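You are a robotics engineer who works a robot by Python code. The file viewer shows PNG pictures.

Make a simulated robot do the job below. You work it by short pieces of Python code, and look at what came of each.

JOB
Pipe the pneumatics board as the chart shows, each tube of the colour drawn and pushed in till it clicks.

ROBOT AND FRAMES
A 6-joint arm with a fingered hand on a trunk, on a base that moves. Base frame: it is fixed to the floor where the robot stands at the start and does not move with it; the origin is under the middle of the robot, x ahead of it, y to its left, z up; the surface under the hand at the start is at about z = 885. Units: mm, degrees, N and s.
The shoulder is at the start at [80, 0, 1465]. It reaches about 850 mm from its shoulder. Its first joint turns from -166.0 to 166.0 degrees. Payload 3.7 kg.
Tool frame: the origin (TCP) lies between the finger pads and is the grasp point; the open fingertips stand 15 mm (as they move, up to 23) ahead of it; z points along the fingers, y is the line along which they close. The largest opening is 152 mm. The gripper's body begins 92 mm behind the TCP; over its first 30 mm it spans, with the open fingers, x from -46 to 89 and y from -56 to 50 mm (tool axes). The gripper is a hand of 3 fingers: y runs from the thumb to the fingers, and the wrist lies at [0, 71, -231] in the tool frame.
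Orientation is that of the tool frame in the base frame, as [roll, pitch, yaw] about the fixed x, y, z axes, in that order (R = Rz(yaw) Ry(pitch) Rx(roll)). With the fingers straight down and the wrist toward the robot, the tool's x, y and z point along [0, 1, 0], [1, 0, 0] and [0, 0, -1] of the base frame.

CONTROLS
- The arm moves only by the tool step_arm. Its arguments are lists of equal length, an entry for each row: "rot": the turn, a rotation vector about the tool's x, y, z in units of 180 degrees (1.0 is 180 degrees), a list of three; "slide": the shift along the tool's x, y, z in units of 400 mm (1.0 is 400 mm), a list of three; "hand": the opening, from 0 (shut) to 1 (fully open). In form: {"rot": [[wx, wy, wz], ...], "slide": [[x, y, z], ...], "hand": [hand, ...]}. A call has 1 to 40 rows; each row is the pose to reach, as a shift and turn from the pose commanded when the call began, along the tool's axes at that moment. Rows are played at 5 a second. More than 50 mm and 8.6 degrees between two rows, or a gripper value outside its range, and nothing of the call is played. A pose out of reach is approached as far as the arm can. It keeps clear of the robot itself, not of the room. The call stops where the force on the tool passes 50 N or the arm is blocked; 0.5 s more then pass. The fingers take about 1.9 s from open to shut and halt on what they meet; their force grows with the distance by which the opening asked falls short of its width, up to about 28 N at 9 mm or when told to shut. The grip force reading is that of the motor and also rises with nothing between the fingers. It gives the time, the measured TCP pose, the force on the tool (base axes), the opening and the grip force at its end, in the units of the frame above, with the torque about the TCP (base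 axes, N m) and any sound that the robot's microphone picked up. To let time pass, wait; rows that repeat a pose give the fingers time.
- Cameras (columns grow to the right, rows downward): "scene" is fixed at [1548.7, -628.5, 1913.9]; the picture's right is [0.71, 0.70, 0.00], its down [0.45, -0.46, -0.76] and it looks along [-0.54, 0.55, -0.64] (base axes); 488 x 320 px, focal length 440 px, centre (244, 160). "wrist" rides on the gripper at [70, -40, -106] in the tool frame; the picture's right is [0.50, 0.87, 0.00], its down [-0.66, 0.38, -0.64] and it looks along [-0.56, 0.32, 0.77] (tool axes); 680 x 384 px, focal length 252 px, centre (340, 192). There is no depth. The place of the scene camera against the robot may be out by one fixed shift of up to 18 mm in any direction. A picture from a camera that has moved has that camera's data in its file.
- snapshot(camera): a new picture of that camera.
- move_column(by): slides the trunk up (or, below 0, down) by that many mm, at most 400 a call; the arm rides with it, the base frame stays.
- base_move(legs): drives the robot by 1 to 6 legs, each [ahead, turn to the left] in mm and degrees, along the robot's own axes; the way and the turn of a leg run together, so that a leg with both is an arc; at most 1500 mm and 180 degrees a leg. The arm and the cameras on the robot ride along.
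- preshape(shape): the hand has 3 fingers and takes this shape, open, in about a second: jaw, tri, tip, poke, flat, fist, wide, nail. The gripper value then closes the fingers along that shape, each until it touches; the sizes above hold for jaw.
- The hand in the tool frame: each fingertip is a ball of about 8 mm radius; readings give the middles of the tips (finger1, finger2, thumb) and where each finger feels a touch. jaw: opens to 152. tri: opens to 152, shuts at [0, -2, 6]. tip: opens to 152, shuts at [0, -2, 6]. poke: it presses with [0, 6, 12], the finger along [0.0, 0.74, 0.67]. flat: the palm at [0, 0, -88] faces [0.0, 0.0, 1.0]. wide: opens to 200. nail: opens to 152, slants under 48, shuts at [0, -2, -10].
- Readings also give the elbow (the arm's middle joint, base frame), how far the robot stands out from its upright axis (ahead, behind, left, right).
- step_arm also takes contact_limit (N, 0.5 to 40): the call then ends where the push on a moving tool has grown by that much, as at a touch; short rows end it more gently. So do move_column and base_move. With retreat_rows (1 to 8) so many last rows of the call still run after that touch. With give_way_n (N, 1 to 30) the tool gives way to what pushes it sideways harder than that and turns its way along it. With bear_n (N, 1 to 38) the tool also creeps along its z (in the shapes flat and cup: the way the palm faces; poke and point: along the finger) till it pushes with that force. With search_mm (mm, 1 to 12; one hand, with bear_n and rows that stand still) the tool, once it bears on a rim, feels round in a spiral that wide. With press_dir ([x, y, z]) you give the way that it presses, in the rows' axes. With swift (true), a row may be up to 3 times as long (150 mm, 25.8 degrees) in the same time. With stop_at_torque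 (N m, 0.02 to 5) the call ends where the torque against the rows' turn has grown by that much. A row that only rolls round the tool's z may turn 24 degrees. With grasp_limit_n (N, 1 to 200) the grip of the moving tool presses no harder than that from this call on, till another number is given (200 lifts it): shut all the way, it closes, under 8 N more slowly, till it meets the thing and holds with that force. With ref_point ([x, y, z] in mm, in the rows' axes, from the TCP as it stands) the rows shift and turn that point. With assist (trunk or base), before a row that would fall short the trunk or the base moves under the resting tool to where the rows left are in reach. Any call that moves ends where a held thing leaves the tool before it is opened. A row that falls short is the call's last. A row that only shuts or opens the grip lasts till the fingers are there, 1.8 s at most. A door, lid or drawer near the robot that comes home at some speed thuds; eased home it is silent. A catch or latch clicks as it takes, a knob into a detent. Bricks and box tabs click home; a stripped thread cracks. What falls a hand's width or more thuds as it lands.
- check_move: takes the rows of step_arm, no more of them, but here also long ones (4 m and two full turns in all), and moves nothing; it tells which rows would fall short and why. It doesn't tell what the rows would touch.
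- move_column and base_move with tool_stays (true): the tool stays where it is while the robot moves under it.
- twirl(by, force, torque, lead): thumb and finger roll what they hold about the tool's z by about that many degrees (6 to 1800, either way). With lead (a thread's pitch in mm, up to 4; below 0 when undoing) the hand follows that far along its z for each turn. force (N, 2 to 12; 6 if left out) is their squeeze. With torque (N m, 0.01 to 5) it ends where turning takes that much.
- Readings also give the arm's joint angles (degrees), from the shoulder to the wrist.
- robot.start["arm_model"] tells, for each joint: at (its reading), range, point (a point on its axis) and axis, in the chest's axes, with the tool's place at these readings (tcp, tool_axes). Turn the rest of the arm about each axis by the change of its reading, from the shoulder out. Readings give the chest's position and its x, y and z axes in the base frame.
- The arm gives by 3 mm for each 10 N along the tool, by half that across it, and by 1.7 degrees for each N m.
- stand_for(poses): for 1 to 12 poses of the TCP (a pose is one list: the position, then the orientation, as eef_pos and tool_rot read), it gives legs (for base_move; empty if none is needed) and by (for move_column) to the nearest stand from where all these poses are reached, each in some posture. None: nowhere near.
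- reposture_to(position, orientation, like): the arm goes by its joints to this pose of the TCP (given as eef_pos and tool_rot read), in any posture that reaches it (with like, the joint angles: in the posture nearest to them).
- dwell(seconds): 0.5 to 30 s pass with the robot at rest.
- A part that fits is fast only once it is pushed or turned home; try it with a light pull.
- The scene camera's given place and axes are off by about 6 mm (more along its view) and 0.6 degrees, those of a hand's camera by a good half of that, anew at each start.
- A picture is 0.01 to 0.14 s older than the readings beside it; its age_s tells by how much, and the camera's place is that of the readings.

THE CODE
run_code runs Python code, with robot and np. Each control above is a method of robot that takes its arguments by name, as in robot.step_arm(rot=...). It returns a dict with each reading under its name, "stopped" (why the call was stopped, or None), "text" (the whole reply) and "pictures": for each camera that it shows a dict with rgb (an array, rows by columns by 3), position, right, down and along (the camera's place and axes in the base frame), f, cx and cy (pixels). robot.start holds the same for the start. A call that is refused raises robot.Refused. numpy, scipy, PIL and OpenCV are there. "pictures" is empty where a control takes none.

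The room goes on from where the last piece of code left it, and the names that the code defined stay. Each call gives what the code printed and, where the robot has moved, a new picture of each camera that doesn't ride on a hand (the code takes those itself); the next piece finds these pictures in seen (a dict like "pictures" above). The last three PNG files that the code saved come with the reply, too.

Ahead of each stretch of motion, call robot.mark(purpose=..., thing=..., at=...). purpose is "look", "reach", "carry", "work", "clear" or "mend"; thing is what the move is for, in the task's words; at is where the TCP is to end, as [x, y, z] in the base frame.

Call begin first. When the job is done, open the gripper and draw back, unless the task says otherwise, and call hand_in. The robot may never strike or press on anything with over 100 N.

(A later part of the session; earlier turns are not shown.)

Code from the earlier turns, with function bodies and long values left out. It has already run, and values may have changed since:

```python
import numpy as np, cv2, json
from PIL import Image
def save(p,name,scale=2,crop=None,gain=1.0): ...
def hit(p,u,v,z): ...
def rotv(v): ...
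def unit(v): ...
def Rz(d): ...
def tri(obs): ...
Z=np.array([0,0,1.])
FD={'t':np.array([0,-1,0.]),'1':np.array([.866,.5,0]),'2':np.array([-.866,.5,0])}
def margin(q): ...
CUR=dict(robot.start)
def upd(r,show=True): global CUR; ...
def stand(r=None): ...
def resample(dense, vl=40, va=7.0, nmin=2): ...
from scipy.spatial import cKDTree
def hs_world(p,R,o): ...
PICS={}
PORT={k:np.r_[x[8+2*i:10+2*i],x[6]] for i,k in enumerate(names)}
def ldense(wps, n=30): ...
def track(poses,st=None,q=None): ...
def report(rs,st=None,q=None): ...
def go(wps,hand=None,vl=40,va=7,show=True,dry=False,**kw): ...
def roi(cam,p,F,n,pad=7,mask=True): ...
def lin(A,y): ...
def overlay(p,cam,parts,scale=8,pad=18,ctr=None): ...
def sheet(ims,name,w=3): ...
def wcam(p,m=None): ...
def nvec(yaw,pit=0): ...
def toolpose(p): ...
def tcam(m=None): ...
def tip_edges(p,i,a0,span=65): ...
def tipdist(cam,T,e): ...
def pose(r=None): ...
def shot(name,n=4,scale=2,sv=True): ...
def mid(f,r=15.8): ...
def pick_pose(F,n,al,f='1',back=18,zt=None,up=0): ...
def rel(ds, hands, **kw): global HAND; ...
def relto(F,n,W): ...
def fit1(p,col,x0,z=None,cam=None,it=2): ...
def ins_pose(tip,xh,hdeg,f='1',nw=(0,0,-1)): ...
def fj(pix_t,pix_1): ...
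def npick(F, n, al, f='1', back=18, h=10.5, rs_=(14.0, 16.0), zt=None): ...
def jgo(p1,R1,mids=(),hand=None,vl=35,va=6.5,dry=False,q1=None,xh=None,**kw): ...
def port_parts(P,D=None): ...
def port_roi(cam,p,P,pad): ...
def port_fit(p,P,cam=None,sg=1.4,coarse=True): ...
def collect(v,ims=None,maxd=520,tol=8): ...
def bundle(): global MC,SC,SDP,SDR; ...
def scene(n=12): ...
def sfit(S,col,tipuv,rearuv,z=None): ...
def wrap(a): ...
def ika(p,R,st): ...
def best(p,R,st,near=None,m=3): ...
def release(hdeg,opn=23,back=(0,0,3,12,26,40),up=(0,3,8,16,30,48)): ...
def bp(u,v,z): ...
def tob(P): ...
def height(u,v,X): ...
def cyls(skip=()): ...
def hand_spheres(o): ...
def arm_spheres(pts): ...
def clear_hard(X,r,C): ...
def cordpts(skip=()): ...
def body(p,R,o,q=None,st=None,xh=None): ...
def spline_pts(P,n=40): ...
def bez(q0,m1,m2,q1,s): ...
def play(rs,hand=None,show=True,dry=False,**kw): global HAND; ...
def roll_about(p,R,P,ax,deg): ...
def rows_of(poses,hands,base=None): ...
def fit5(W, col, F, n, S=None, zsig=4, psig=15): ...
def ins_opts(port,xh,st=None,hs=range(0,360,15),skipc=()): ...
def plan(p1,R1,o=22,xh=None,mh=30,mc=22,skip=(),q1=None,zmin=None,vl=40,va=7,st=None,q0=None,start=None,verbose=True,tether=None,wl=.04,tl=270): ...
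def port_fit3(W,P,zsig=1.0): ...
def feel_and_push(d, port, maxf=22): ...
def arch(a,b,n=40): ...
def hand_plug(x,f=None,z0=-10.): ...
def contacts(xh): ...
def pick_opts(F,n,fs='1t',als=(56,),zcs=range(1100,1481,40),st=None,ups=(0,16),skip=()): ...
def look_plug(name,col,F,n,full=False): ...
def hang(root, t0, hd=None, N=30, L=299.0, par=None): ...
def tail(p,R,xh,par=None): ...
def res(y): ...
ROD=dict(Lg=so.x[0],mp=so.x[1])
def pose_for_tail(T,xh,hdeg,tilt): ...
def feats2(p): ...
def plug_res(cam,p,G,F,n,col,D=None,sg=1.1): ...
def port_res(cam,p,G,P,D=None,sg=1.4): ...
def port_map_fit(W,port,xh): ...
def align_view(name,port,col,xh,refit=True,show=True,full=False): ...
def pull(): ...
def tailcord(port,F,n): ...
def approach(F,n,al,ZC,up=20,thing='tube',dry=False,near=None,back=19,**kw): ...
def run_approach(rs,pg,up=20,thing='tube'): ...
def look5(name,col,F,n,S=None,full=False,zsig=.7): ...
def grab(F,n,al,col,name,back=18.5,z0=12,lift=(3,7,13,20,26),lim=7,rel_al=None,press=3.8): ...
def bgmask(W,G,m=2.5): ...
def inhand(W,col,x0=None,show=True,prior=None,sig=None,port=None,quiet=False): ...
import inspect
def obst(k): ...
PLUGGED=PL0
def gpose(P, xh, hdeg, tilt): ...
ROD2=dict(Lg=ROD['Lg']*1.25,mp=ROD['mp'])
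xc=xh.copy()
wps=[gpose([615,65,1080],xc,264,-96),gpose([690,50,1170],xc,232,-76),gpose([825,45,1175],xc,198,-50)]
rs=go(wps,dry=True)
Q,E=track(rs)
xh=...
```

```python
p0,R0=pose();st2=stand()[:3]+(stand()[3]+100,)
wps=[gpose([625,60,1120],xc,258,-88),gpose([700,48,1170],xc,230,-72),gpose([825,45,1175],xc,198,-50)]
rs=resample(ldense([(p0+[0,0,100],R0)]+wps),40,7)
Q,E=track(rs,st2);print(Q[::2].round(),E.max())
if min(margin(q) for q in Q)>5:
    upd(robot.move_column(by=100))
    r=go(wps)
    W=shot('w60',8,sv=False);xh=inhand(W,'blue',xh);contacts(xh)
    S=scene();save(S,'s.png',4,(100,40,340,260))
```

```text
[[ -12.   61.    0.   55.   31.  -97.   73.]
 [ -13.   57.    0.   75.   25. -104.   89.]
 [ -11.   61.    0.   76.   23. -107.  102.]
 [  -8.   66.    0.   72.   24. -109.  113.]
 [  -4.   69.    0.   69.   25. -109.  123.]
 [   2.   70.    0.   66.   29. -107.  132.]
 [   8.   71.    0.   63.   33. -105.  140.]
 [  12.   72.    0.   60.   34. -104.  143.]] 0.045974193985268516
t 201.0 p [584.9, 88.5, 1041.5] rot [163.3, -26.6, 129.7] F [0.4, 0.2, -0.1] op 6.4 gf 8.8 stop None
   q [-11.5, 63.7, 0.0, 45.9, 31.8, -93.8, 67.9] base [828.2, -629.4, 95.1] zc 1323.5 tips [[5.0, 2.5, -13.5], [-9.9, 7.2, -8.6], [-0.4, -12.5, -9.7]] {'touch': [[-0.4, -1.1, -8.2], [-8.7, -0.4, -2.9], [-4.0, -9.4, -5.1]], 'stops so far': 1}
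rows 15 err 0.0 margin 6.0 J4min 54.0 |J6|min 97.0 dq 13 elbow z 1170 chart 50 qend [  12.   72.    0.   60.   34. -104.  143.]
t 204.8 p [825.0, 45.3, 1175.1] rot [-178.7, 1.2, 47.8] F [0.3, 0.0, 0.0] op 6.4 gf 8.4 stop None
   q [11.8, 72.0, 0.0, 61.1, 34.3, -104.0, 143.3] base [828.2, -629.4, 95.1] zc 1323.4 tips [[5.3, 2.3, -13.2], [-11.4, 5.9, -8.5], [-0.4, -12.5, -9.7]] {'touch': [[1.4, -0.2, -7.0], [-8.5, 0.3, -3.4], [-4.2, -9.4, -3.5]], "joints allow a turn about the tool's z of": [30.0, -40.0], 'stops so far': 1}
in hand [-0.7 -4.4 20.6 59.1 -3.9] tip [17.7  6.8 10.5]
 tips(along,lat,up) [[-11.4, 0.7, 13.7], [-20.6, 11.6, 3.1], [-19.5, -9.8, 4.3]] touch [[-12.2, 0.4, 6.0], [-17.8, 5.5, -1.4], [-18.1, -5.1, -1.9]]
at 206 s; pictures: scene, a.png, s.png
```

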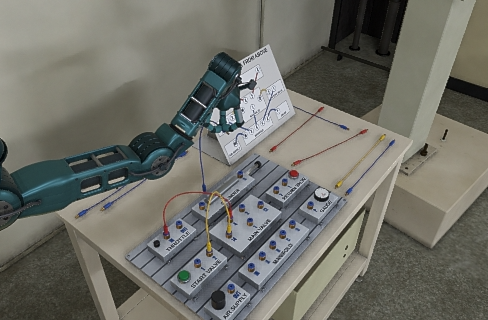

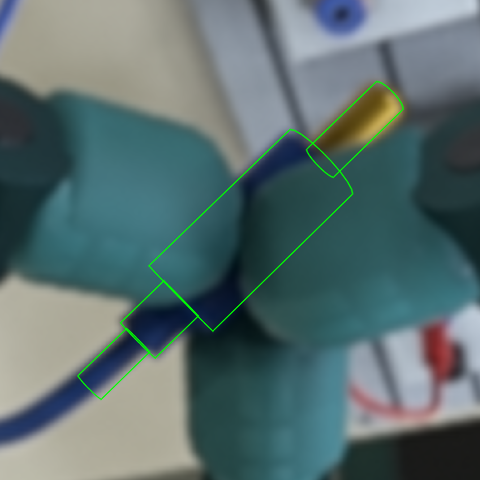

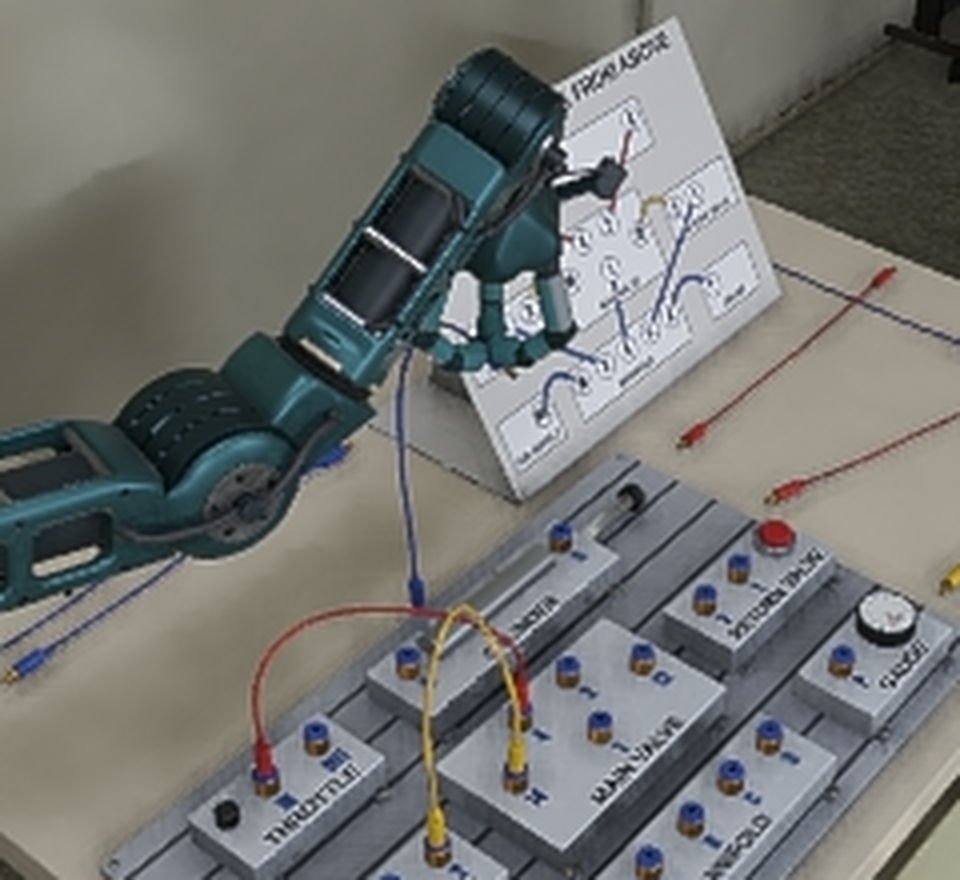

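```python
save(W,'a.png',2)
save(S,'s.png',12,(185,170,235,215))
p,R=pose();print(tail(p,R,xh,ROD)[-1].round(),tail(p,R,xh,ROD2)[-1].round())
```

```text
[737.  12. 882.] [694.  -6. 904.]
at 206 s; pictures: a.png, s.png
```

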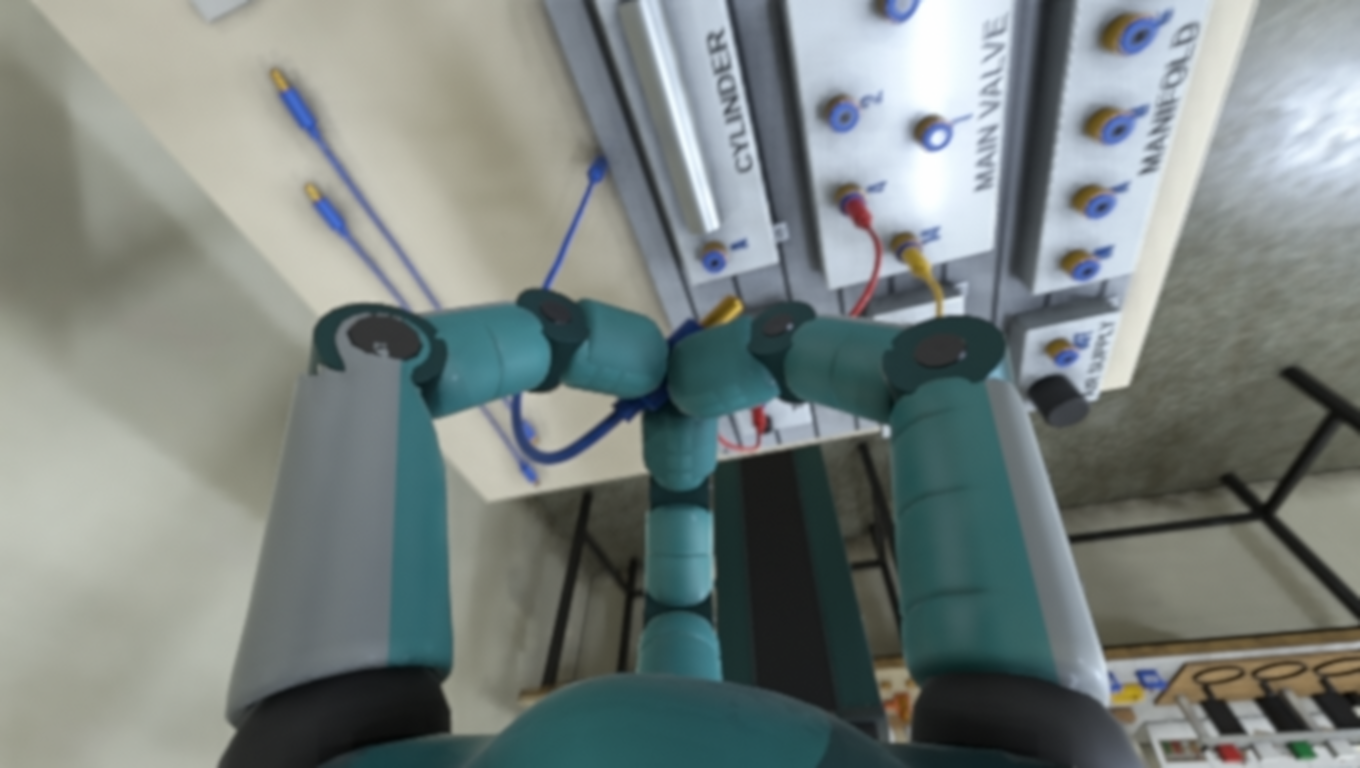

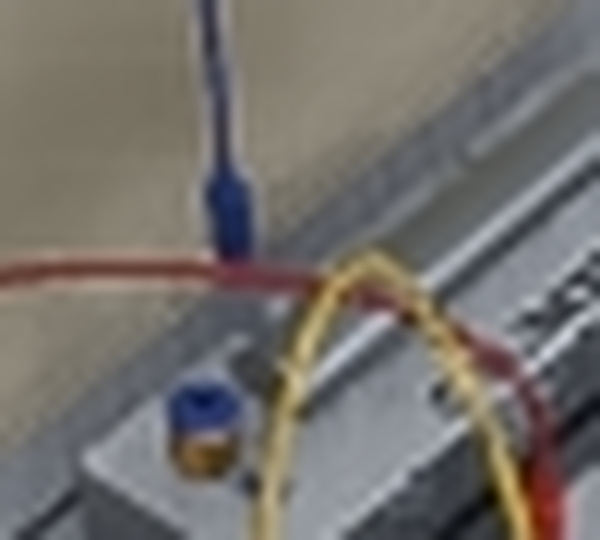

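```python
X,e=tri([(wcam(W),598/2,170/2),(S,185+230/12,170+222/12)]);print(X.round(1),e,tob(X))
```

```text
[751.3  24.8 908.3] [array([-0.3,  0.4]), array([0.2, 0.1])] [-219.39908314   36.63433353]
at 206 s; pictures: none, as the robot has not moved
```

```python
def hand_spheres(o):
    rr=np.broadcast_to(np.array(o,float)/2+8,(3,));S=[]
    for d,r in zip(FD.values(),rr):
        J=np.array([[r,-10,7.5],[r+22,-17,9.5],[r*.6+49.5,-46,11],[40,-92,12]])
        for i,m in ((0,2),(1,3),(2,4)):
            for s in np.arange(m)/m: j=J[i]*(1-s)+J[i+1]*s;S.append(np.r_[d*j[0]+Z*j[1],j[2]])
    S+=[[0,0,-118,48],[0,22,-165,42],[0,48,-203,44],[0,71,-231,50],[72,-41,-110,21],[50,-29,-122,16]]
    return np.array(S)
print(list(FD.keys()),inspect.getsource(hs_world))
def onow():
    T=np.array(CUR['fingertips']);rr=dict(zip('12t',np.hypot(T[:,0],T[:,1])));return np.array([(rr[k]-8)*2 for k in FD])
print(onow())
st3=stand()[:3]+(1240,)
for hd in (150,155,160,165,170):
  for tl in (0,-5,-10):
    h=Rz(hd)@[1,0,0];nw=np.sin(np.radians(tl))*h-np.cos(np.radians(tl))*Z
    p_,R_=ins_pose(PORT['m1']-[0,0,13],xh,hd,nw=nw);q=best(p_,R_,st3);q2=best(p_+[0,0,45],R_,st3)
    if q is None or q2 is None: continue
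    X,r_=body(p_,R_,onow(),q,st3);c=clear_hard(X,r_,cyls(skip=('m1',)));X2,r2=body(p_+[0,0,3],R_,17,q,st3);c2=clear_hard(X2,r2,cyls(skip=('m1',)))
    print(hd,tl,q.round(),q2.round()[6],c.min().round(1),c.argmin(),c2.min().round(1),'arm',c[33:].min().round(),(cKDTree(cordpts()).query(X)[0]-r_).min().round())
```

```text
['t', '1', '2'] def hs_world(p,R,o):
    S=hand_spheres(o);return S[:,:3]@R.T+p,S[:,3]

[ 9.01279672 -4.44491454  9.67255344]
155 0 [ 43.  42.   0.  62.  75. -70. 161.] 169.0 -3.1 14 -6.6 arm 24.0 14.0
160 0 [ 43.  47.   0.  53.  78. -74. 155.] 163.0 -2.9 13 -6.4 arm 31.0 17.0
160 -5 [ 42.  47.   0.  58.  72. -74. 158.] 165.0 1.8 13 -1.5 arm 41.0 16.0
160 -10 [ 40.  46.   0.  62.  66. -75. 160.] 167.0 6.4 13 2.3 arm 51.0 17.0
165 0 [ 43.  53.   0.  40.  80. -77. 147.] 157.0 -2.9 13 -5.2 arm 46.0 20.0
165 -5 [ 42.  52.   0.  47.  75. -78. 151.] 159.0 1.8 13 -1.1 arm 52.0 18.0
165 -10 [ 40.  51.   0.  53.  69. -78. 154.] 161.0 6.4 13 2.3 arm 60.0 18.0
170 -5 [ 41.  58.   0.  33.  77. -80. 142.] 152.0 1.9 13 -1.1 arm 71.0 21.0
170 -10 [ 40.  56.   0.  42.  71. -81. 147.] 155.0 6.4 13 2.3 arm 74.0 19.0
at 206 s; pictures: none, as the robot has not moved
```

```python
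p0,R0=pose()
wps=[(p0+[-25,-3,14],R0),(p0+[-72,-8,14],R0),(p0+[-72,-8,-4],R0),gpose([835,30,1140],xc,190,-44)]
rs=go(wps,dry=True,vl=25)
Q,E=track(rs);print(Q.round()[::2])
st3=stand()[:3]+(1238,)
hd=165;tl=-6;h=Rz(hd)@[1,0,0];nw=np.sin(np.radians(tl))*h-np.cos(np.radians(tl))*Z
p1,R1=ins_pose(PORT['m1']+[0,0,22],xh,hd,nw=nw)
pm=(rs[-1][0]-[0,0,85],rs[-1][1])
rs2=plan(p1,R1,o=12,xh=xh,st=st3,q0=Q[-1],start=pm,mh=25,mc=15);report(rs2,st3,Q[-1])
```

```text
rows 10 err 0.0 margin 11.0 J4min 60.0 |J6|min 101.0 dq 3 elbow z 1210 chart 174 qend [  15.   65.    0.   68.   37. -102.  152.]
[[  11.   73.    0.   60.   34. -104.  144.]
 [   7.   73.    0.   63.   32. -104.  148.]
 [   5.   69.    0.   65.   31. -102.  150.]
 [   9.   65.    0.   68.   34. -101.  152.]
 [  14.   65.    0.   69.   36. -102.  152.]]
cost 0.9 q1 [ 41.  52.   0.  55.  72. -80. 158.] rows 10
 p [[835, 30, 1055], [852, 30, 1045], [868, 29, 1036], [885, 28, 1027], [902, 25, 1019], [919, 23, 1011], [935, 19, 1003], [952, 15, 995], [969, 10, 986]]
 hard [99, 94, 84, 74, 65, 57, 51, 46, 43, 34, 27, 21] cord [46, 44, 30, 20, 15, 16, 23, 17, 15, 16, 22, 20] tether 0
rows 10 err 0.0 margin 14.0 J4min 54.0 |J6|min 80.0 dq 5 elbow z 1058 chart 209 qend [ 41.  52.   0.  54.  72. -80. 158.]
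at 206 s; pictures: none, as the robot has not moved
```

```python
r=play(rs);assert not r['stopped']
upd(robot.move_column(by=-85))
W=shot('w61',4,sv=False);save(W,'a.png',2)
S=scene();save(S,'s.png',4,(100,60,340,260))
```

```text
rows 10 err 0.0 margin 11.0 J4min 60.0 |J6|min 101.0 dq 3 elbow z 1210 chart 174 qend [  15.   65.    0.   68.   37. -102.  152.]
t 208.2 p [834.9, 27.6, 1140.9] rot [-176.3, 6.7, 40.0] F [-0.5, 0.2, 0.1] op 6.5 gf 8.2 stop None
   q [14.6, 64.7, 0.0, 69.2, 36.6, -102.8, 151.7] base [828.2, -629.4, 95.1] zc 1323.4 tips [[5.3, 2.3, -13.2], [-11.4, 5.9, -8.5], [-0.6, -13.2, -9.0]] {'touch': [[0.8, -0.4, -6.9], [-8.9, 0.6, -1.9], [-3.9, -9.4, -5.3]], "joints allow a turn about the tool's z of": [20.0, -60.0], 'stops so far': 1}
t 209.8 p [833.6, 26.5, 1056.3] rot [-176.3, 6.6, 40.0] F [-0.8, -0.5, 0.3] op 6.6 gf 8.3 stop None
   q [14.5, 64.4, 0.0, 69.3, 36.5, -102.7, 151.5] base [828.2, -629.4, 95.1] zc 1240.6 tips [[5.3, 2.3, -13.2], [-11.4, 5.9, -8.5], [0.2, -12.3, -9.8]] {'touch': [[1.2, -1.6, -6.4], [-8.9, 0.6, -3.1], [-3.7, -9.0, -4.8]], 'stops so far': 1}
at 210 s; pictures: scene, a.png, s.png
```

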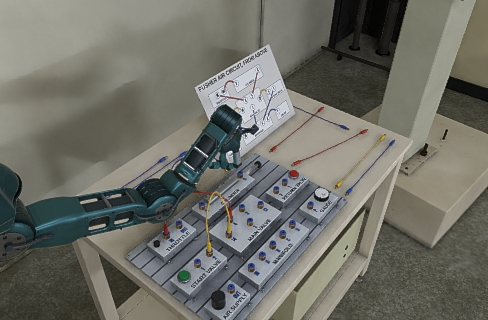

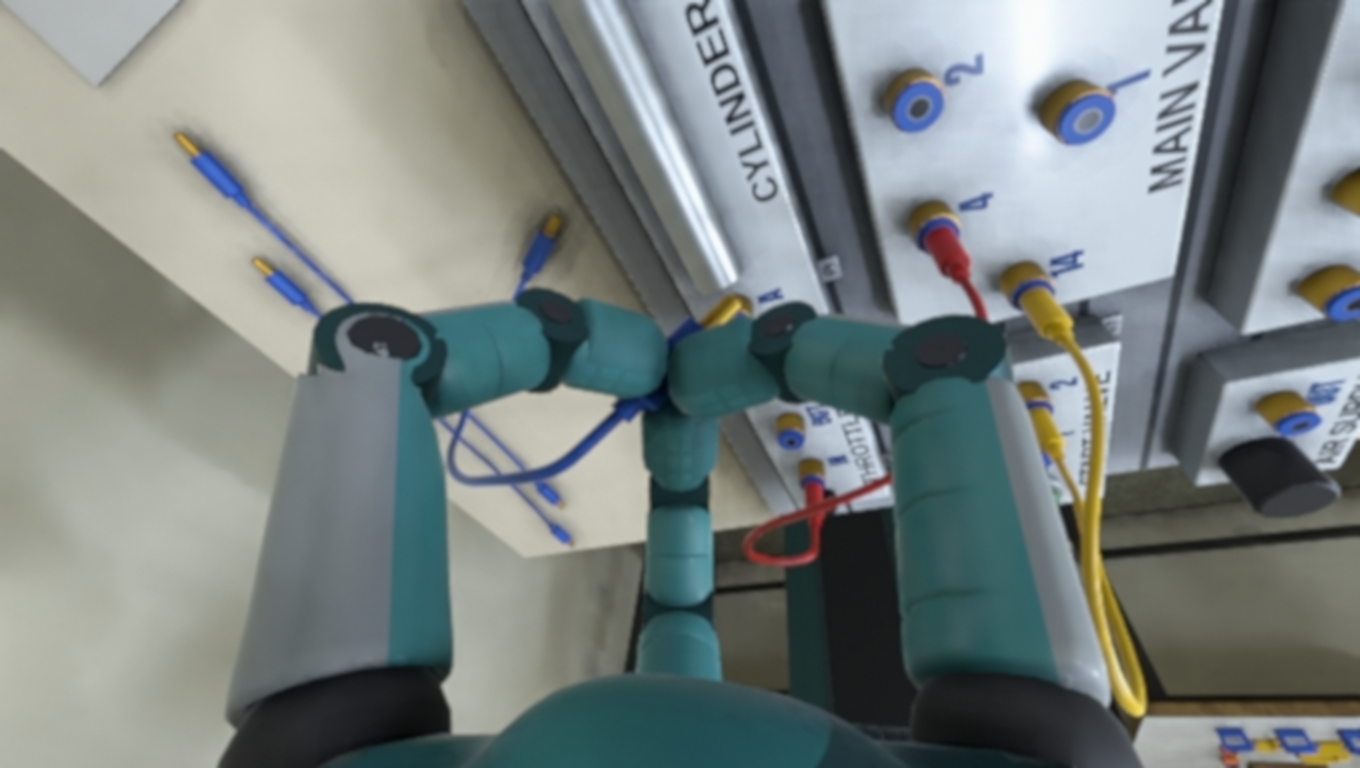

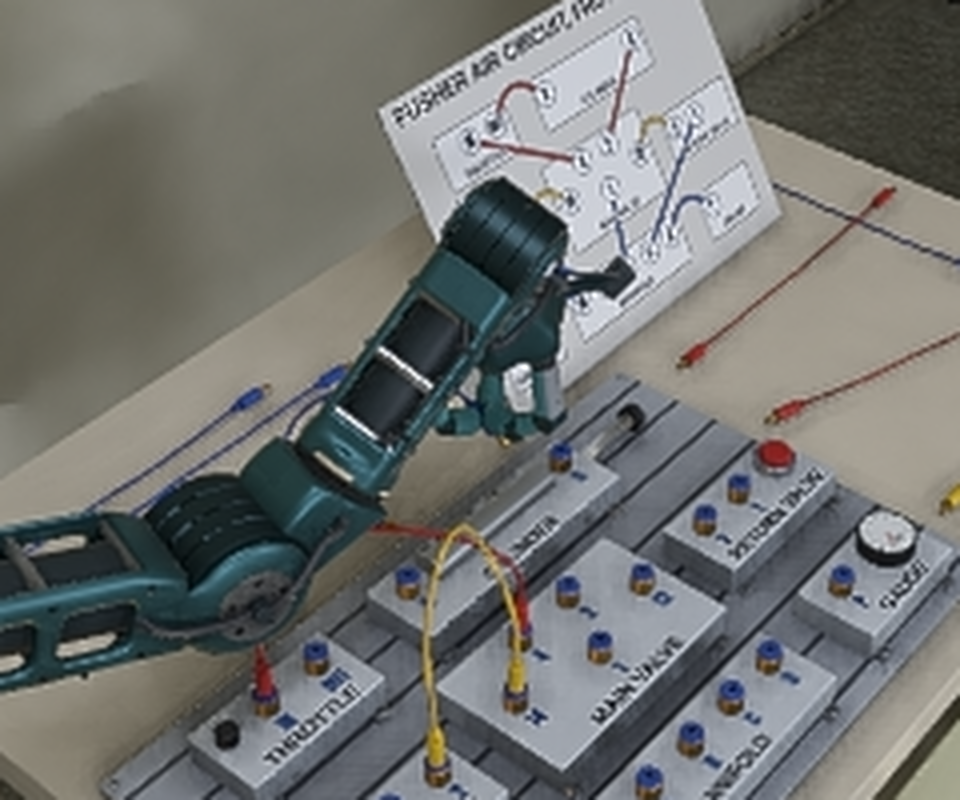

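```python
c=wcam(W)
T_=hit(c,558/2,216/2,886);print(T_.round(),tob(T_))
for z in (890,900,910,920): print(hit(c,525/2,282/2,z).round(),np.linalg.norm(hit(c,525/2,282/2,z)-T_).round())
save(W,'a.png',8,(240,90,320,170))
```

```text
[735.  18. 886.] [-236.7555645    31.30033597]
[693. -14. 890.] 52.0
[700.  -9. 900.] 46.0
[707.  -5. 910.] 43.0
[714.  -0. 920.] 44.0
at 210 s; pictures: a.png
```

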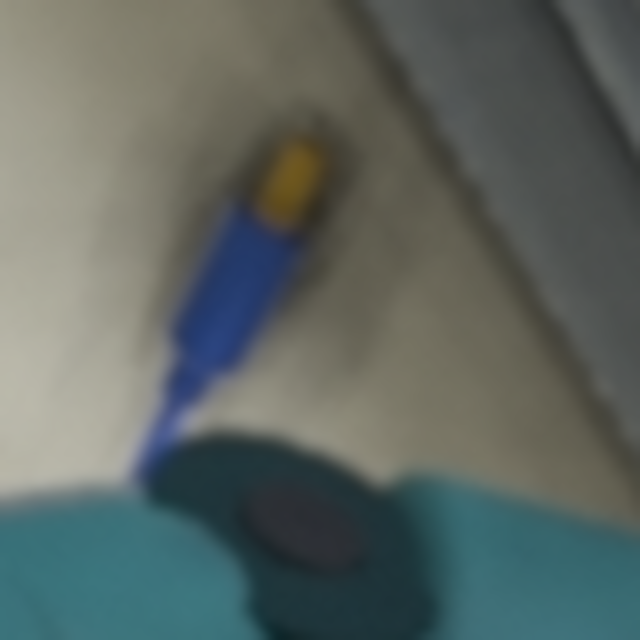

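```python
rs2=plan(p1,R1,o=12,xh=xh,mh=25,mc=15)
r=play(rs2,grasp_limit_n=20);assert not r['stopped']
W,xh,X,d=align_view('w62','m1','blue',xh,full=True)
```

```text
cost 0.9 q1 [ 41.  52.   0.  54.  72. -80. 158.] rows 10
 p [[834, 27, 1056], [851, 28, 1048], [868, 27, 1040], [885, 26, 1032], [901, 24, 1023], [918, 21, 1015], [935, 18, 1006], [952, 14, 996], [969, 10, 986]]
 hard [100, 97, 87, 77, 68, 59, 52, 46, 44, 36, 28, 21] cord [46, 48, 35, 24, 19, 19, 24, 17, 14, 16, 22, 20] tether 0
rows 10 err 0.0 margin 14.0 J4min 54.0 |J6|min 80.0 dq 5 elbow z 1060 chart 211 qend [ 41.  52.   0.  54.  72. -80. 158.]
t 212.4 p [969.3, 8.2, 985.9] rot [-149.6, 46.5, 23.4] F [0.0, 0.8, 0.7] op 6.0 gf 14.1 stop None
   q [41.5, 51.5, 0.0, 55.8, 72.4, -79.6, 158.8] base [828.2, -629.4, 95.1] zc 1240.5 tips [[3.0, 2.4, -13.9], [-11.4, 5.9, -8.5], [0.7, -13.4, -8.7]] {'touch': [[-1.8, -2.3, -8.4], [-8.8, 0.4, -2.9], [-3.8, -9.6, -3.8]], "joints allow a turn about the tool's z of": [10.0, -30.0], 'stops so far': 1}
in hand [-1.  -4.5 20.4 57.8 -3.2] tip [16.9  6.6 11. ]
 tips(along,lat,up) [[-13.4, 1.9, 13.6], [-20.2, 11.8, 3.3], [-18.3, -10.9, 3.9]] touch [[-15.9, 0.1, 5.5], [-17.3, 5.9, -1.7], [-17.7, -5.3, -1.3]]
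 port [971.9  10.7 943.2] 0.15 map [972.2  10.2 942.6] tip-port [-0.3 -0.8 22.7] n [ 0.071 -0.027 -0.997] eef-cam [-0.1 -0.8 -1.1]
at 213 s; pictures: scene, a.png
```

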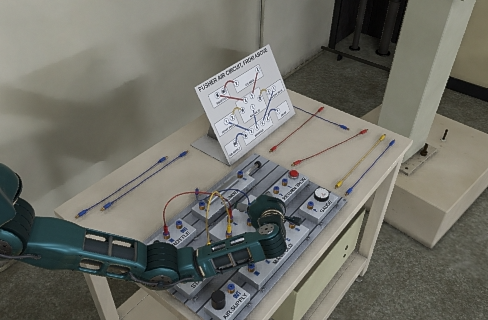

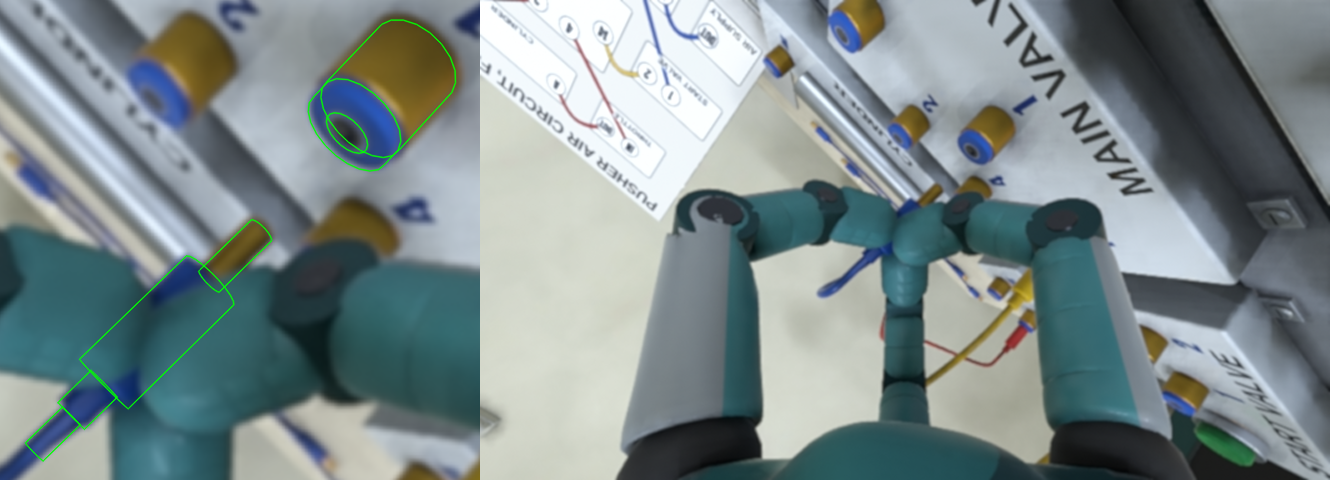

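```python
r=rel([[-d[0],-d[1],-8],[-d[0],-d[1],-(d[2]-6)]],[0,0])
W,xh,X,d=align_view('w63','m1','blue',xh)
```

```text
t 213.5 p [967.4, 8.4, 970.0] rot [-149.6, 46.4, 23.5] F [0.1, -0.1, -0.2] op 5.9 gf 13.9 stop None
   q [41.5, 51.2, 0.0, 53.0, 72.9, -78.7, 155.7] base [828.2, -629.4, 95.1] zc 1240.5 tips [[4.8, 1.7, -13.7], [-11.4, 5.9, -8.5], [0.7, -13.4, -8.7]] {'touch': [[-1.0, -2.0, -7.2], [-8.9, -0.3, -2.8], [-4.1, -9.2, -4.1]], "joints allow a turn about the tool's z of": [10.0, -30.0], 'stops so far': 1}
in hand [-1.  -4.1 20.7 54.3 -2.5] tip [16.   6.4 12.4]
 tips(along,lat,up) [[-13.1, 0.4, 14.2], [-20.2, 11.9, 3.0], [-18.7, -10.9, 3.6]] touch [[-14.8, 0.0, 4.9], [-17.4, 5.3, -2.2], [-17.9, -4.8, -1.3]]
 port [973.   10.5 942.4] 0.11 map [972.2  10.2 942.6] tip-port [-2.9 -0.2  5.8] n [ 0.01  -0.021 -1.   ] eef-cam [-2.1 -0.9  0.6]
at 214 s; pictures: scene, a.png
```

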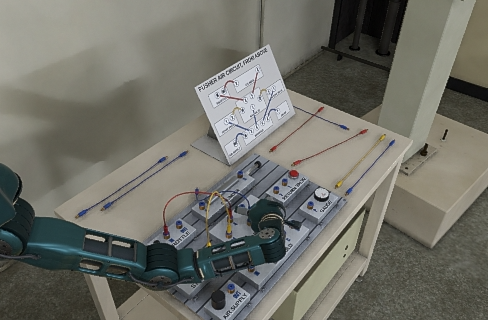

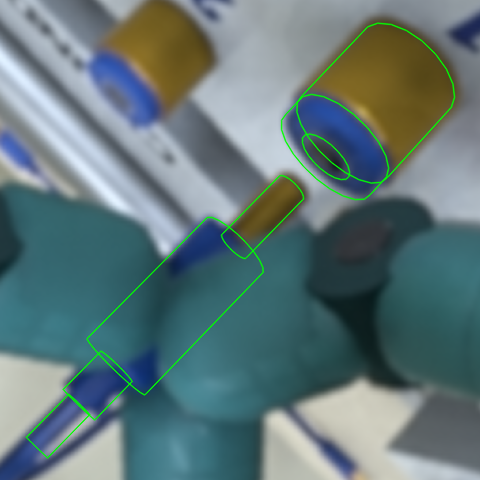

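```python
for i,x0 in enumerate((xh,np.array([-1,-4.5,20.4,58,-3.]),np.array([-.5,-4,20.,50,0.]))):
    W,x_,X,d=align_view('w63_%d'%i,'m1','blue',x0,show=False)
Wa=PICS['w62'];Wb=W
im=np.hstack([cv2.resize(np.clip((w['f32'][135:235,290:390]/255)**.7*255,0,255).astype(np.uint8),(700,700),interpolation=cv2.INTER_CUBIC) for w in (Wa,Wb)])
Image.fromarray(im).save('a.png')
```

```text
in hand [-1.  -4.2 20.6 54.4 -2.5] tip [16.   6.4 12.4]
 tips(along,lat,up) [[-13.0, 0.4, 14.2], [-20.2, 11.8, 3.0], [-18.7, -10.9, 3.7]] touch [[-14.8, 0.0, 4.9], [-17.4, 5.3, -2.1], [-17.9, -4.8, -1.3]]
 port [973.   10.5 942.4] 0.11 map [972.2  10.2 942.6] tip-port [-2.9 -0.2  5.8] n [ 0.012 -0.021 -1.   ] eef-cam [-2.1 -0.9  0.6]
in hand [-1.  -4.2 20.6 54.3 -2.5] tip [16.   6.4 12.4]
 tips(along,lat,up) [[-13.1, 0.4, 14.2], [-20.2, 11.8, 3.0], [-18.7, -10.9, 3.6]] touch [[-14.8, 0.0, 4.9], [-17.4, 5.3, -2.2], [-17.9, -4.8, -1.3]]
 port [973.   10.5 942.4] 0.11 map [972.2  10.2 942.6] tip-port [-2.9 -0.2  5.8] n [ 0.011 -0.021 -1.   ] eef-cam [-2.1 -0.9  0.6]
in hand [-1.  -4.2 20.6 54.3 -2.5] tip [16.   6.4 12.4]
 tips(along,lat,up) [[-13.1, 0.4, 14.2], [-20.2, 11.8, 3.0], [-18.7, -10.9, 3.6]] touch [[-14.8, 0.0, 4.9], [-17.4, 5.3, -2.2], [-17.9, -4.8, -1.3]]
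 port [973.   10.5 942.4] 0.11 map [972.2  10.2 942.6] tip-port [-2.9 -0.2  5.8] n [ 0.011 -0.021 -1.   ] eef-cam [-2.1 -0.9  0.6]
at 214 s; pictures: a.png
```

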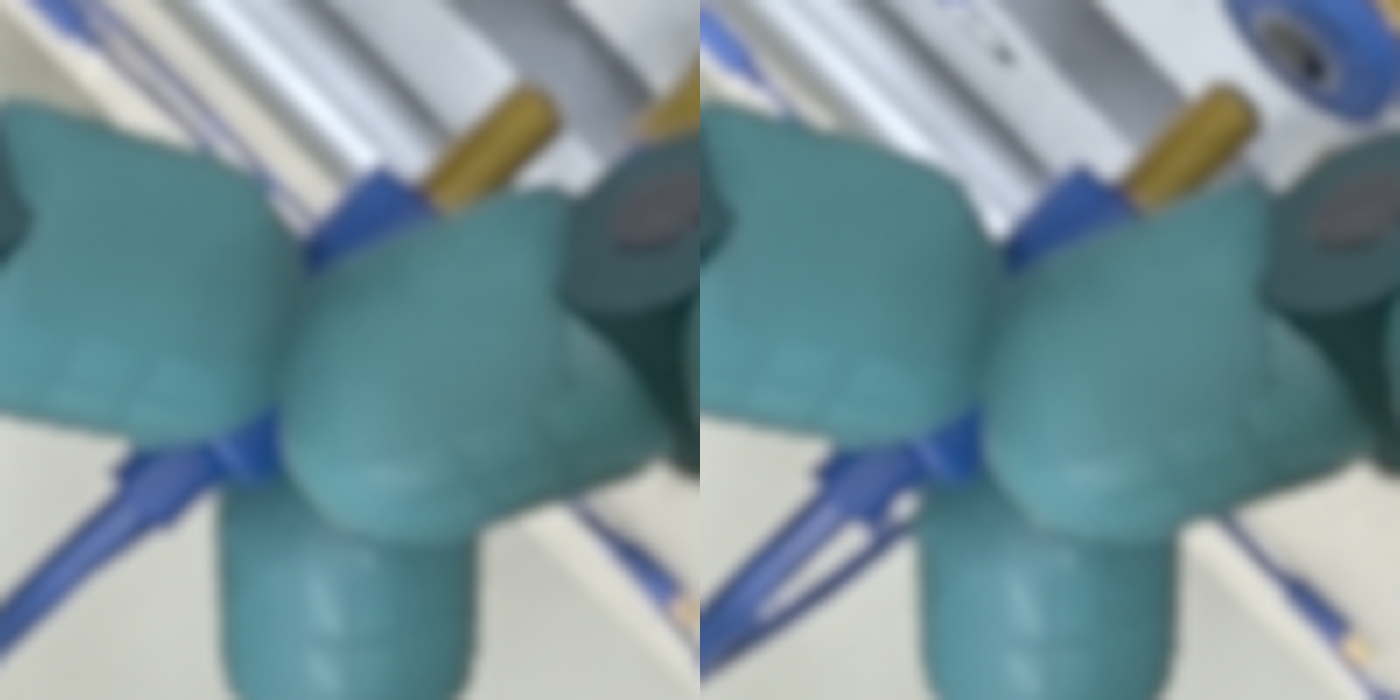

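```python
ok=feel_and_push(np.array([-1.5,-.2,5.8]),'m1');print(ok)
def peek(name):
    W=shot(name,8,sv=False);im=np.clip((W['f32'][105:255,265:415]/255)**.7*255,0,255).astype(np.uint8)
    Image.fromarray(cv2.resize(im,(750,750),interpolation=cv2.INTER_CUBIC)).save('a.png');return W
W=peek('w64')
```

```text
t 215.7 p [968.6, 9.1, 960.9] rot [-149.8, 46.3, 23.4] F [0.7, 0.6, -1.1] op 5.9 gf 20.5 stop stopped in row 7: the force on the tool changed by as much as was asked; the commanded pose now lies on the row's line, as far along as the tool got
   q [41.6, 51.1, 0.0, 50.9, 73.3, -78.2, 153.6] base [828.2, -629.4, 95.1] zc 1240.4 tips [[3.9, 3.5, -14.8], [-11.4, 5.9, -8.5], [0.7, -13.4, -8.7]] {'touch': [[-1.0, -0.7, -7.1], [-9.1, 0.4, -1.8], [-5.0, -9.4, -3.4]], "joints allow a turn about the tool's z of": [10.0, -20.0], 'stops so far': 1, 'stopped in row 7': "the force on the tool changed by as much as was asked; the commanded pose now lies on the row's line, as far along as the tool got"}
  depth 4.0
t 217.8 p [971.0, 8.4, 954.9] rot [-148.6, 46.3, 24.3] F [0.2, -0.6, 13.2] op 6.0 gf 20.1 stop None
   q [41.7, 51.5, 0.0, 48.1, 74.4, -77.4, 150.9] base [828.2, -629.4, 95.1] zc 1240.8 tips [[3.0, 2.0, -14.9], [-11.4, 5.9, -8.5], [0.7, -13.4, -8.7]] {'touch': [[-1.8, -2.2, -8.8], [-9.1, -0.1, -3.7], [-4.5, -9.2, -3.5]], "joints allow a turn about the tool's z of": [10.0, -20.0], 'stops so far': 1}
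  depth 9.4 heard None
False
at 218 s; pictures: scene, a.png
```

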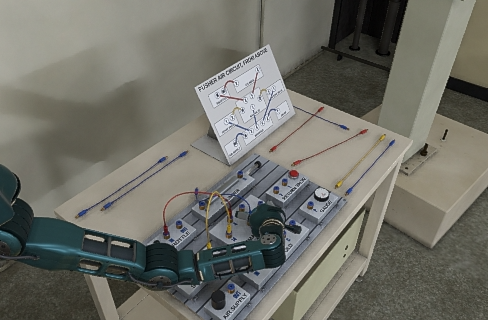

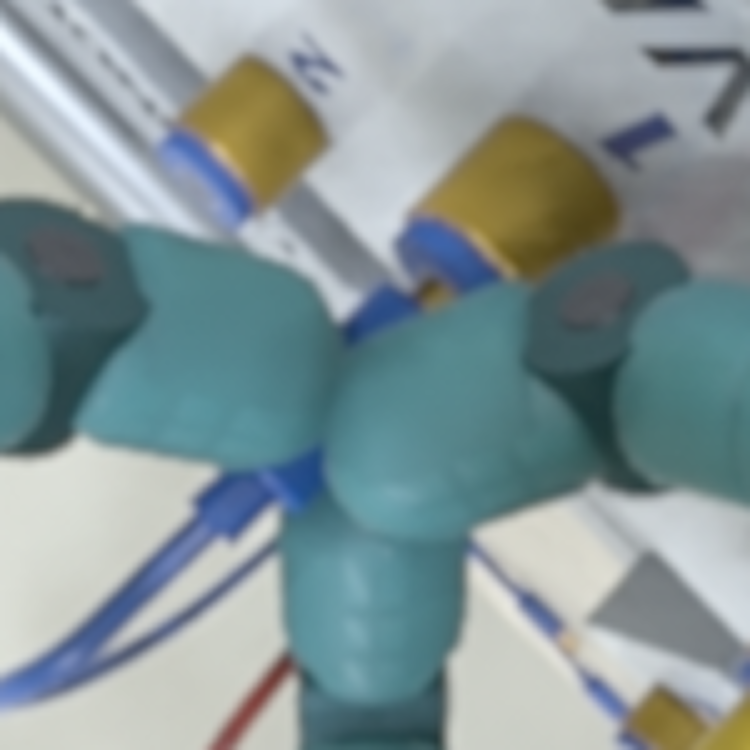

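```python
print(CUR['moment'],CUR['ft_force'])
if np.linalg.norm(CUR['moment'][:2])<.25:
    r=rel([[0,0,-z] for z in (2,4,6)],[0]*3,contact_limit=12);print(r.get('heard'),r['moment'])
W=peek('w65')
```

```text
[0.01, 0.01, -0.02] [0.2, -0.6, 13.2]
t 218.9 p [971.7, 9.8, 949.7] rot [-148.5, 46.3, 24.4] F [1.2, 0.4, 16.8] op 6.3 gf 20.6 stop None
   q [41.7, 51.4, 0.0, 47.2, 74.8, -77.1, 149.9] base [828.2, -629.4, 95.1] zc 1240.9 tips [[3.0, 2.0, -14.9], [-11.4, 5.5, -10.2], [0.4, -13.3, -9.7]] {'touch': [[-1.5, -1.6, -9.0], [-9.2, -0.1, -2.9], [-3.2, -9.5, -3.6]], "joints allow a turn about the tool's z of": [10.0, -20.0], 'heard': 'snap', 'stops so far': 1}
snap [0.04, 0.06, -0.03]
at 219 s; pictures: scene, a.png
```

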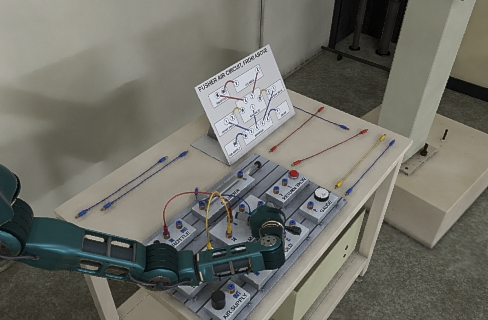

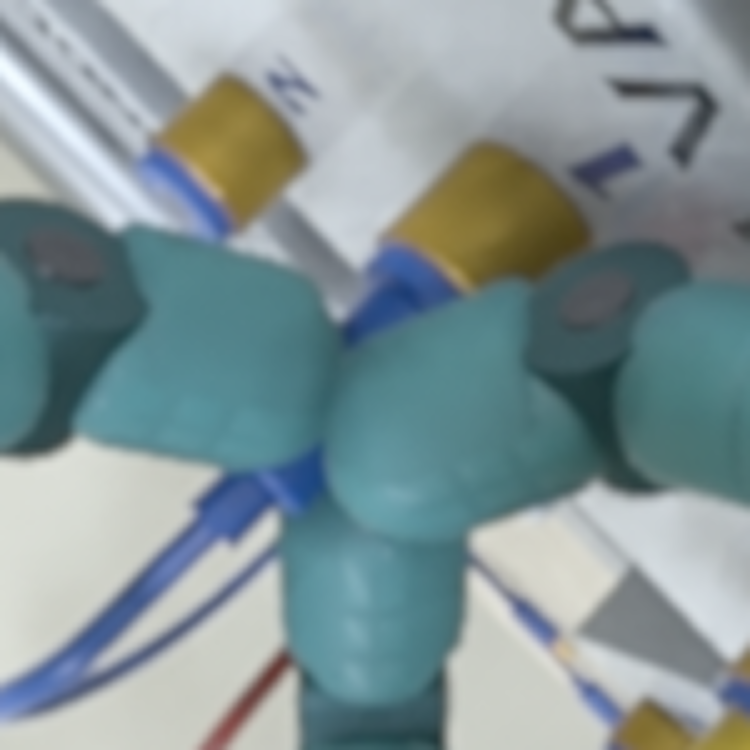

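```python
def pull():
    f=max(CUR['ft_force'][2],0);u=f*.38+3.6 if not CUR['stopped'] else 3.6+f*.25
    r=rel([[0,0,z] for z in (u*.5,u,u,u)],[0]*4);print('  pull',r['mean force']);return r
r=pull()
def rel_check(port,hdeg,back,up,opn=23,skipc=()):
    p,R=pose();h=Rz(hdeg)@[1,0,0];KD=cKDTree(cordpts(skipc));out=[];rs=[]
    for i,(b,u) in enumerate(zip(back,up)):
        pp=p-h*b+Z*(u-1.5);rs.append((pp,R));q=best(pp,R,stand())
        X,r_=body(pp,R,17 if i==0 else opn,q,stand());c=clear_hard(X,r_,cyls(skip=(port,)));k=KD.query(X)[0]-r_
        out.append((b,u,round(c.min()),int(c.argmin()),round(k.min()),int(k.argmin())))
    print(out);report(rs);return min(o[2] for o in out)
rel_check('m1',165,(0,0,3,12,26,40),(0,5,11,19,32,48),opn=20)
```

```text
t 220.2 p [971.9, 9.9, 950.0] rot [-149.5, 46.3, 23.7] F [3.5, -1.2, 1.2] op 6.3 gf 19.6 stop None
   q [41.6, 51.1, 0.0, 48.7, 73.8, -77.6, 151.4] base [828.2, -629.4, 95.1] zc 1239.5 tips [[4.3, 2.6, -14.8], [-11.4, 5.5, -10.2], [0.4, -13.3, -9.7]] {'mean force': [2.49, -1.14, 1.5], 'touch': [[-2.0, -2.1, -9.2], [-8.7, -0.1, -2.9], [-3.8, -9.0, -4.4]], "joints allow a turn about the tool's z of": [10.0, -20.0], 'stops so far': 1}
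  pull [2.49, -1.14, 1.5]
[(0, 0, -6, 12, 16, 23), (0, 5, -2, 12, 16, 23), (3, 11, 4, 12, 17, 23), (12, 19, 8, 14, 23, 23), (26, 32, 9, 14, 33, 22), (40, 48, 24, 13, 44, 21)]
rows 6 err 0.0 margin 18.0 J4min 47.0 |J6|min 78.0 dq 2 elbow z 1052 chart 315 qend [ 46.  57.   0.  47.  74. -82. 154.]
at 220 s; pictures: scene
```

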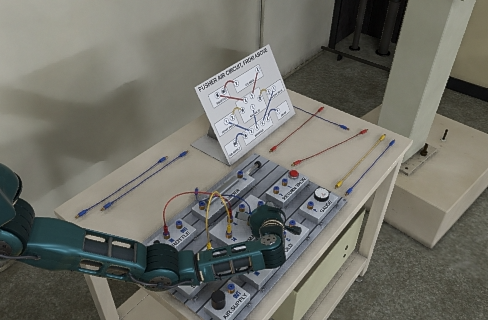

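```python
r=rel([[0,0,z] for z in (2.5,5,5,5)],[0]*4);print(r['mean force'])
if r['mean force'][2]<-3.5:
    PLUGGED|={'m1'}
    release(165,20,(0,0,3,12,26,40),(1.5,6,11,19,32,48))
    W=shot('w66',4,sv=False);save(W,'a.png',2)
    S=scene();save(S,'s.png',8,(160,150,280,250))
```

```text
t 221.5 p [972.6, 8.8, 951.2] rot [-150.1, 46.2, 23.1] F [4.3, -1.8, -5.5] op 5.9 gf 21.0 stop None
   q [41.6, 51.0, 0.0, 49.4, 73.4, -77.8, 152.1] base [828.2, -629.4, 95.1] zc 1239.6 tips [[3.8, 1.8, -14.4], [-11.1, 6.4, -9.1], [0.3, -13.0, -9.4]] {'mean force': [3.8, -1.66, -6.44], 'touch': [[-2.3, -2.2, -7.5], [-9.0, -0.2, -2.7], [-4.0, -9.0, -3.3]], "joints allow a turn about the tool's z of": [10.0, -20.0], 'stops so far': 1}
[3.8, -1.66, -6.44]
t 224.9 p [1008.7, -0.6, 1002.2] rot [-149.9, 46.3, 23.3] F [-0.3, 0.1, 0.1] op 20.5 gf 0.1 stop None
   q [45.3, 56.9, 0.0, 47.7, 73.6, -82.4, 155.2] base [828.2, -629.4, 95.1] zc 1240.8 tips [[15.5, 8.5, -9.9], [-15.1, 8.6, -10.1], [-0.7, -19.5, -9.9]] {"joints allow a turn about the tool's z of": [10.0, -20.0], 'stops so far': 1}
at 225 s; pictures: scene, a.png, s.png
```

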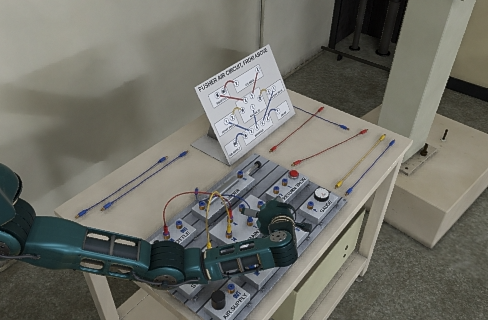

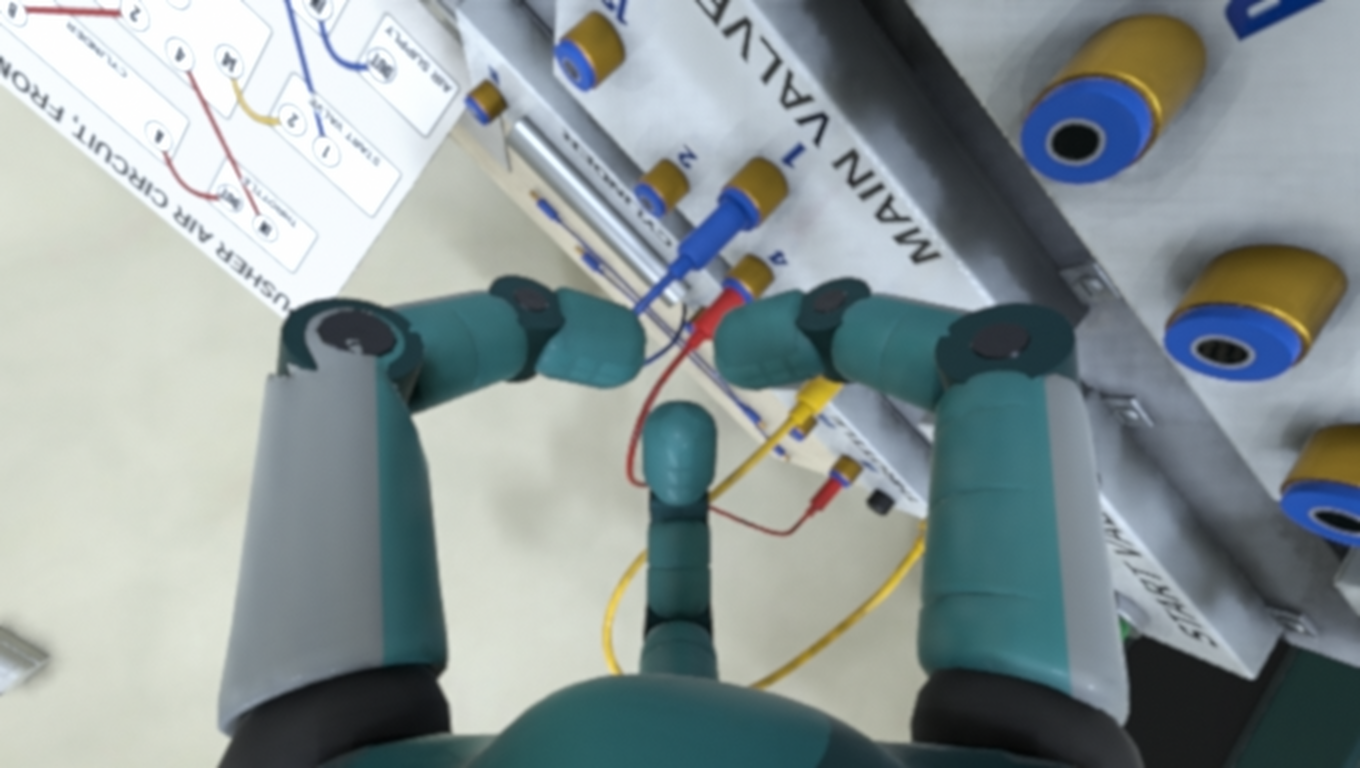

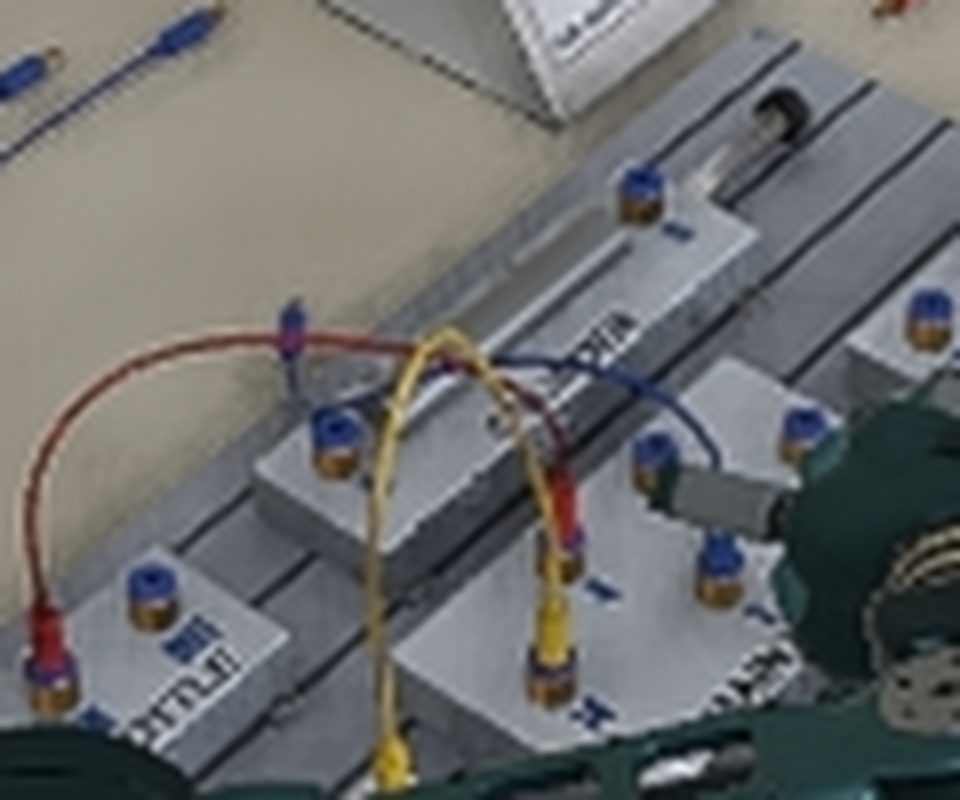

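```python
S=scene(24);save(S,'s.png',20,(182,178,222,212),gain=1.3)
for u,v in ((160+296/8,150+292/8),(160+291/8,150+358/8),(160+297/8,150+395/8)):
    print([hit(S,u,v,z).round().tolist() for z in (887,895,905)],tob(hit(S,u,v,889)).round())
```

```text
[[709.0, 28.0, 887.0], [716.0, 23.0, 895.0], [724.0, 16.0, 905.0]] [-259.   42.]
[[737.0, 1.0, 887.0], [744.0, -4.0, 895.0], [752.0, -10.0, 905.0]] [-234.   13.]
[[755.0, -11.0, 887.0], [761.0, -16.0, 895.0], [769.0, -22.0, 905.0]] [-218.   -1.]
at 225 s; pictures: s.png
```

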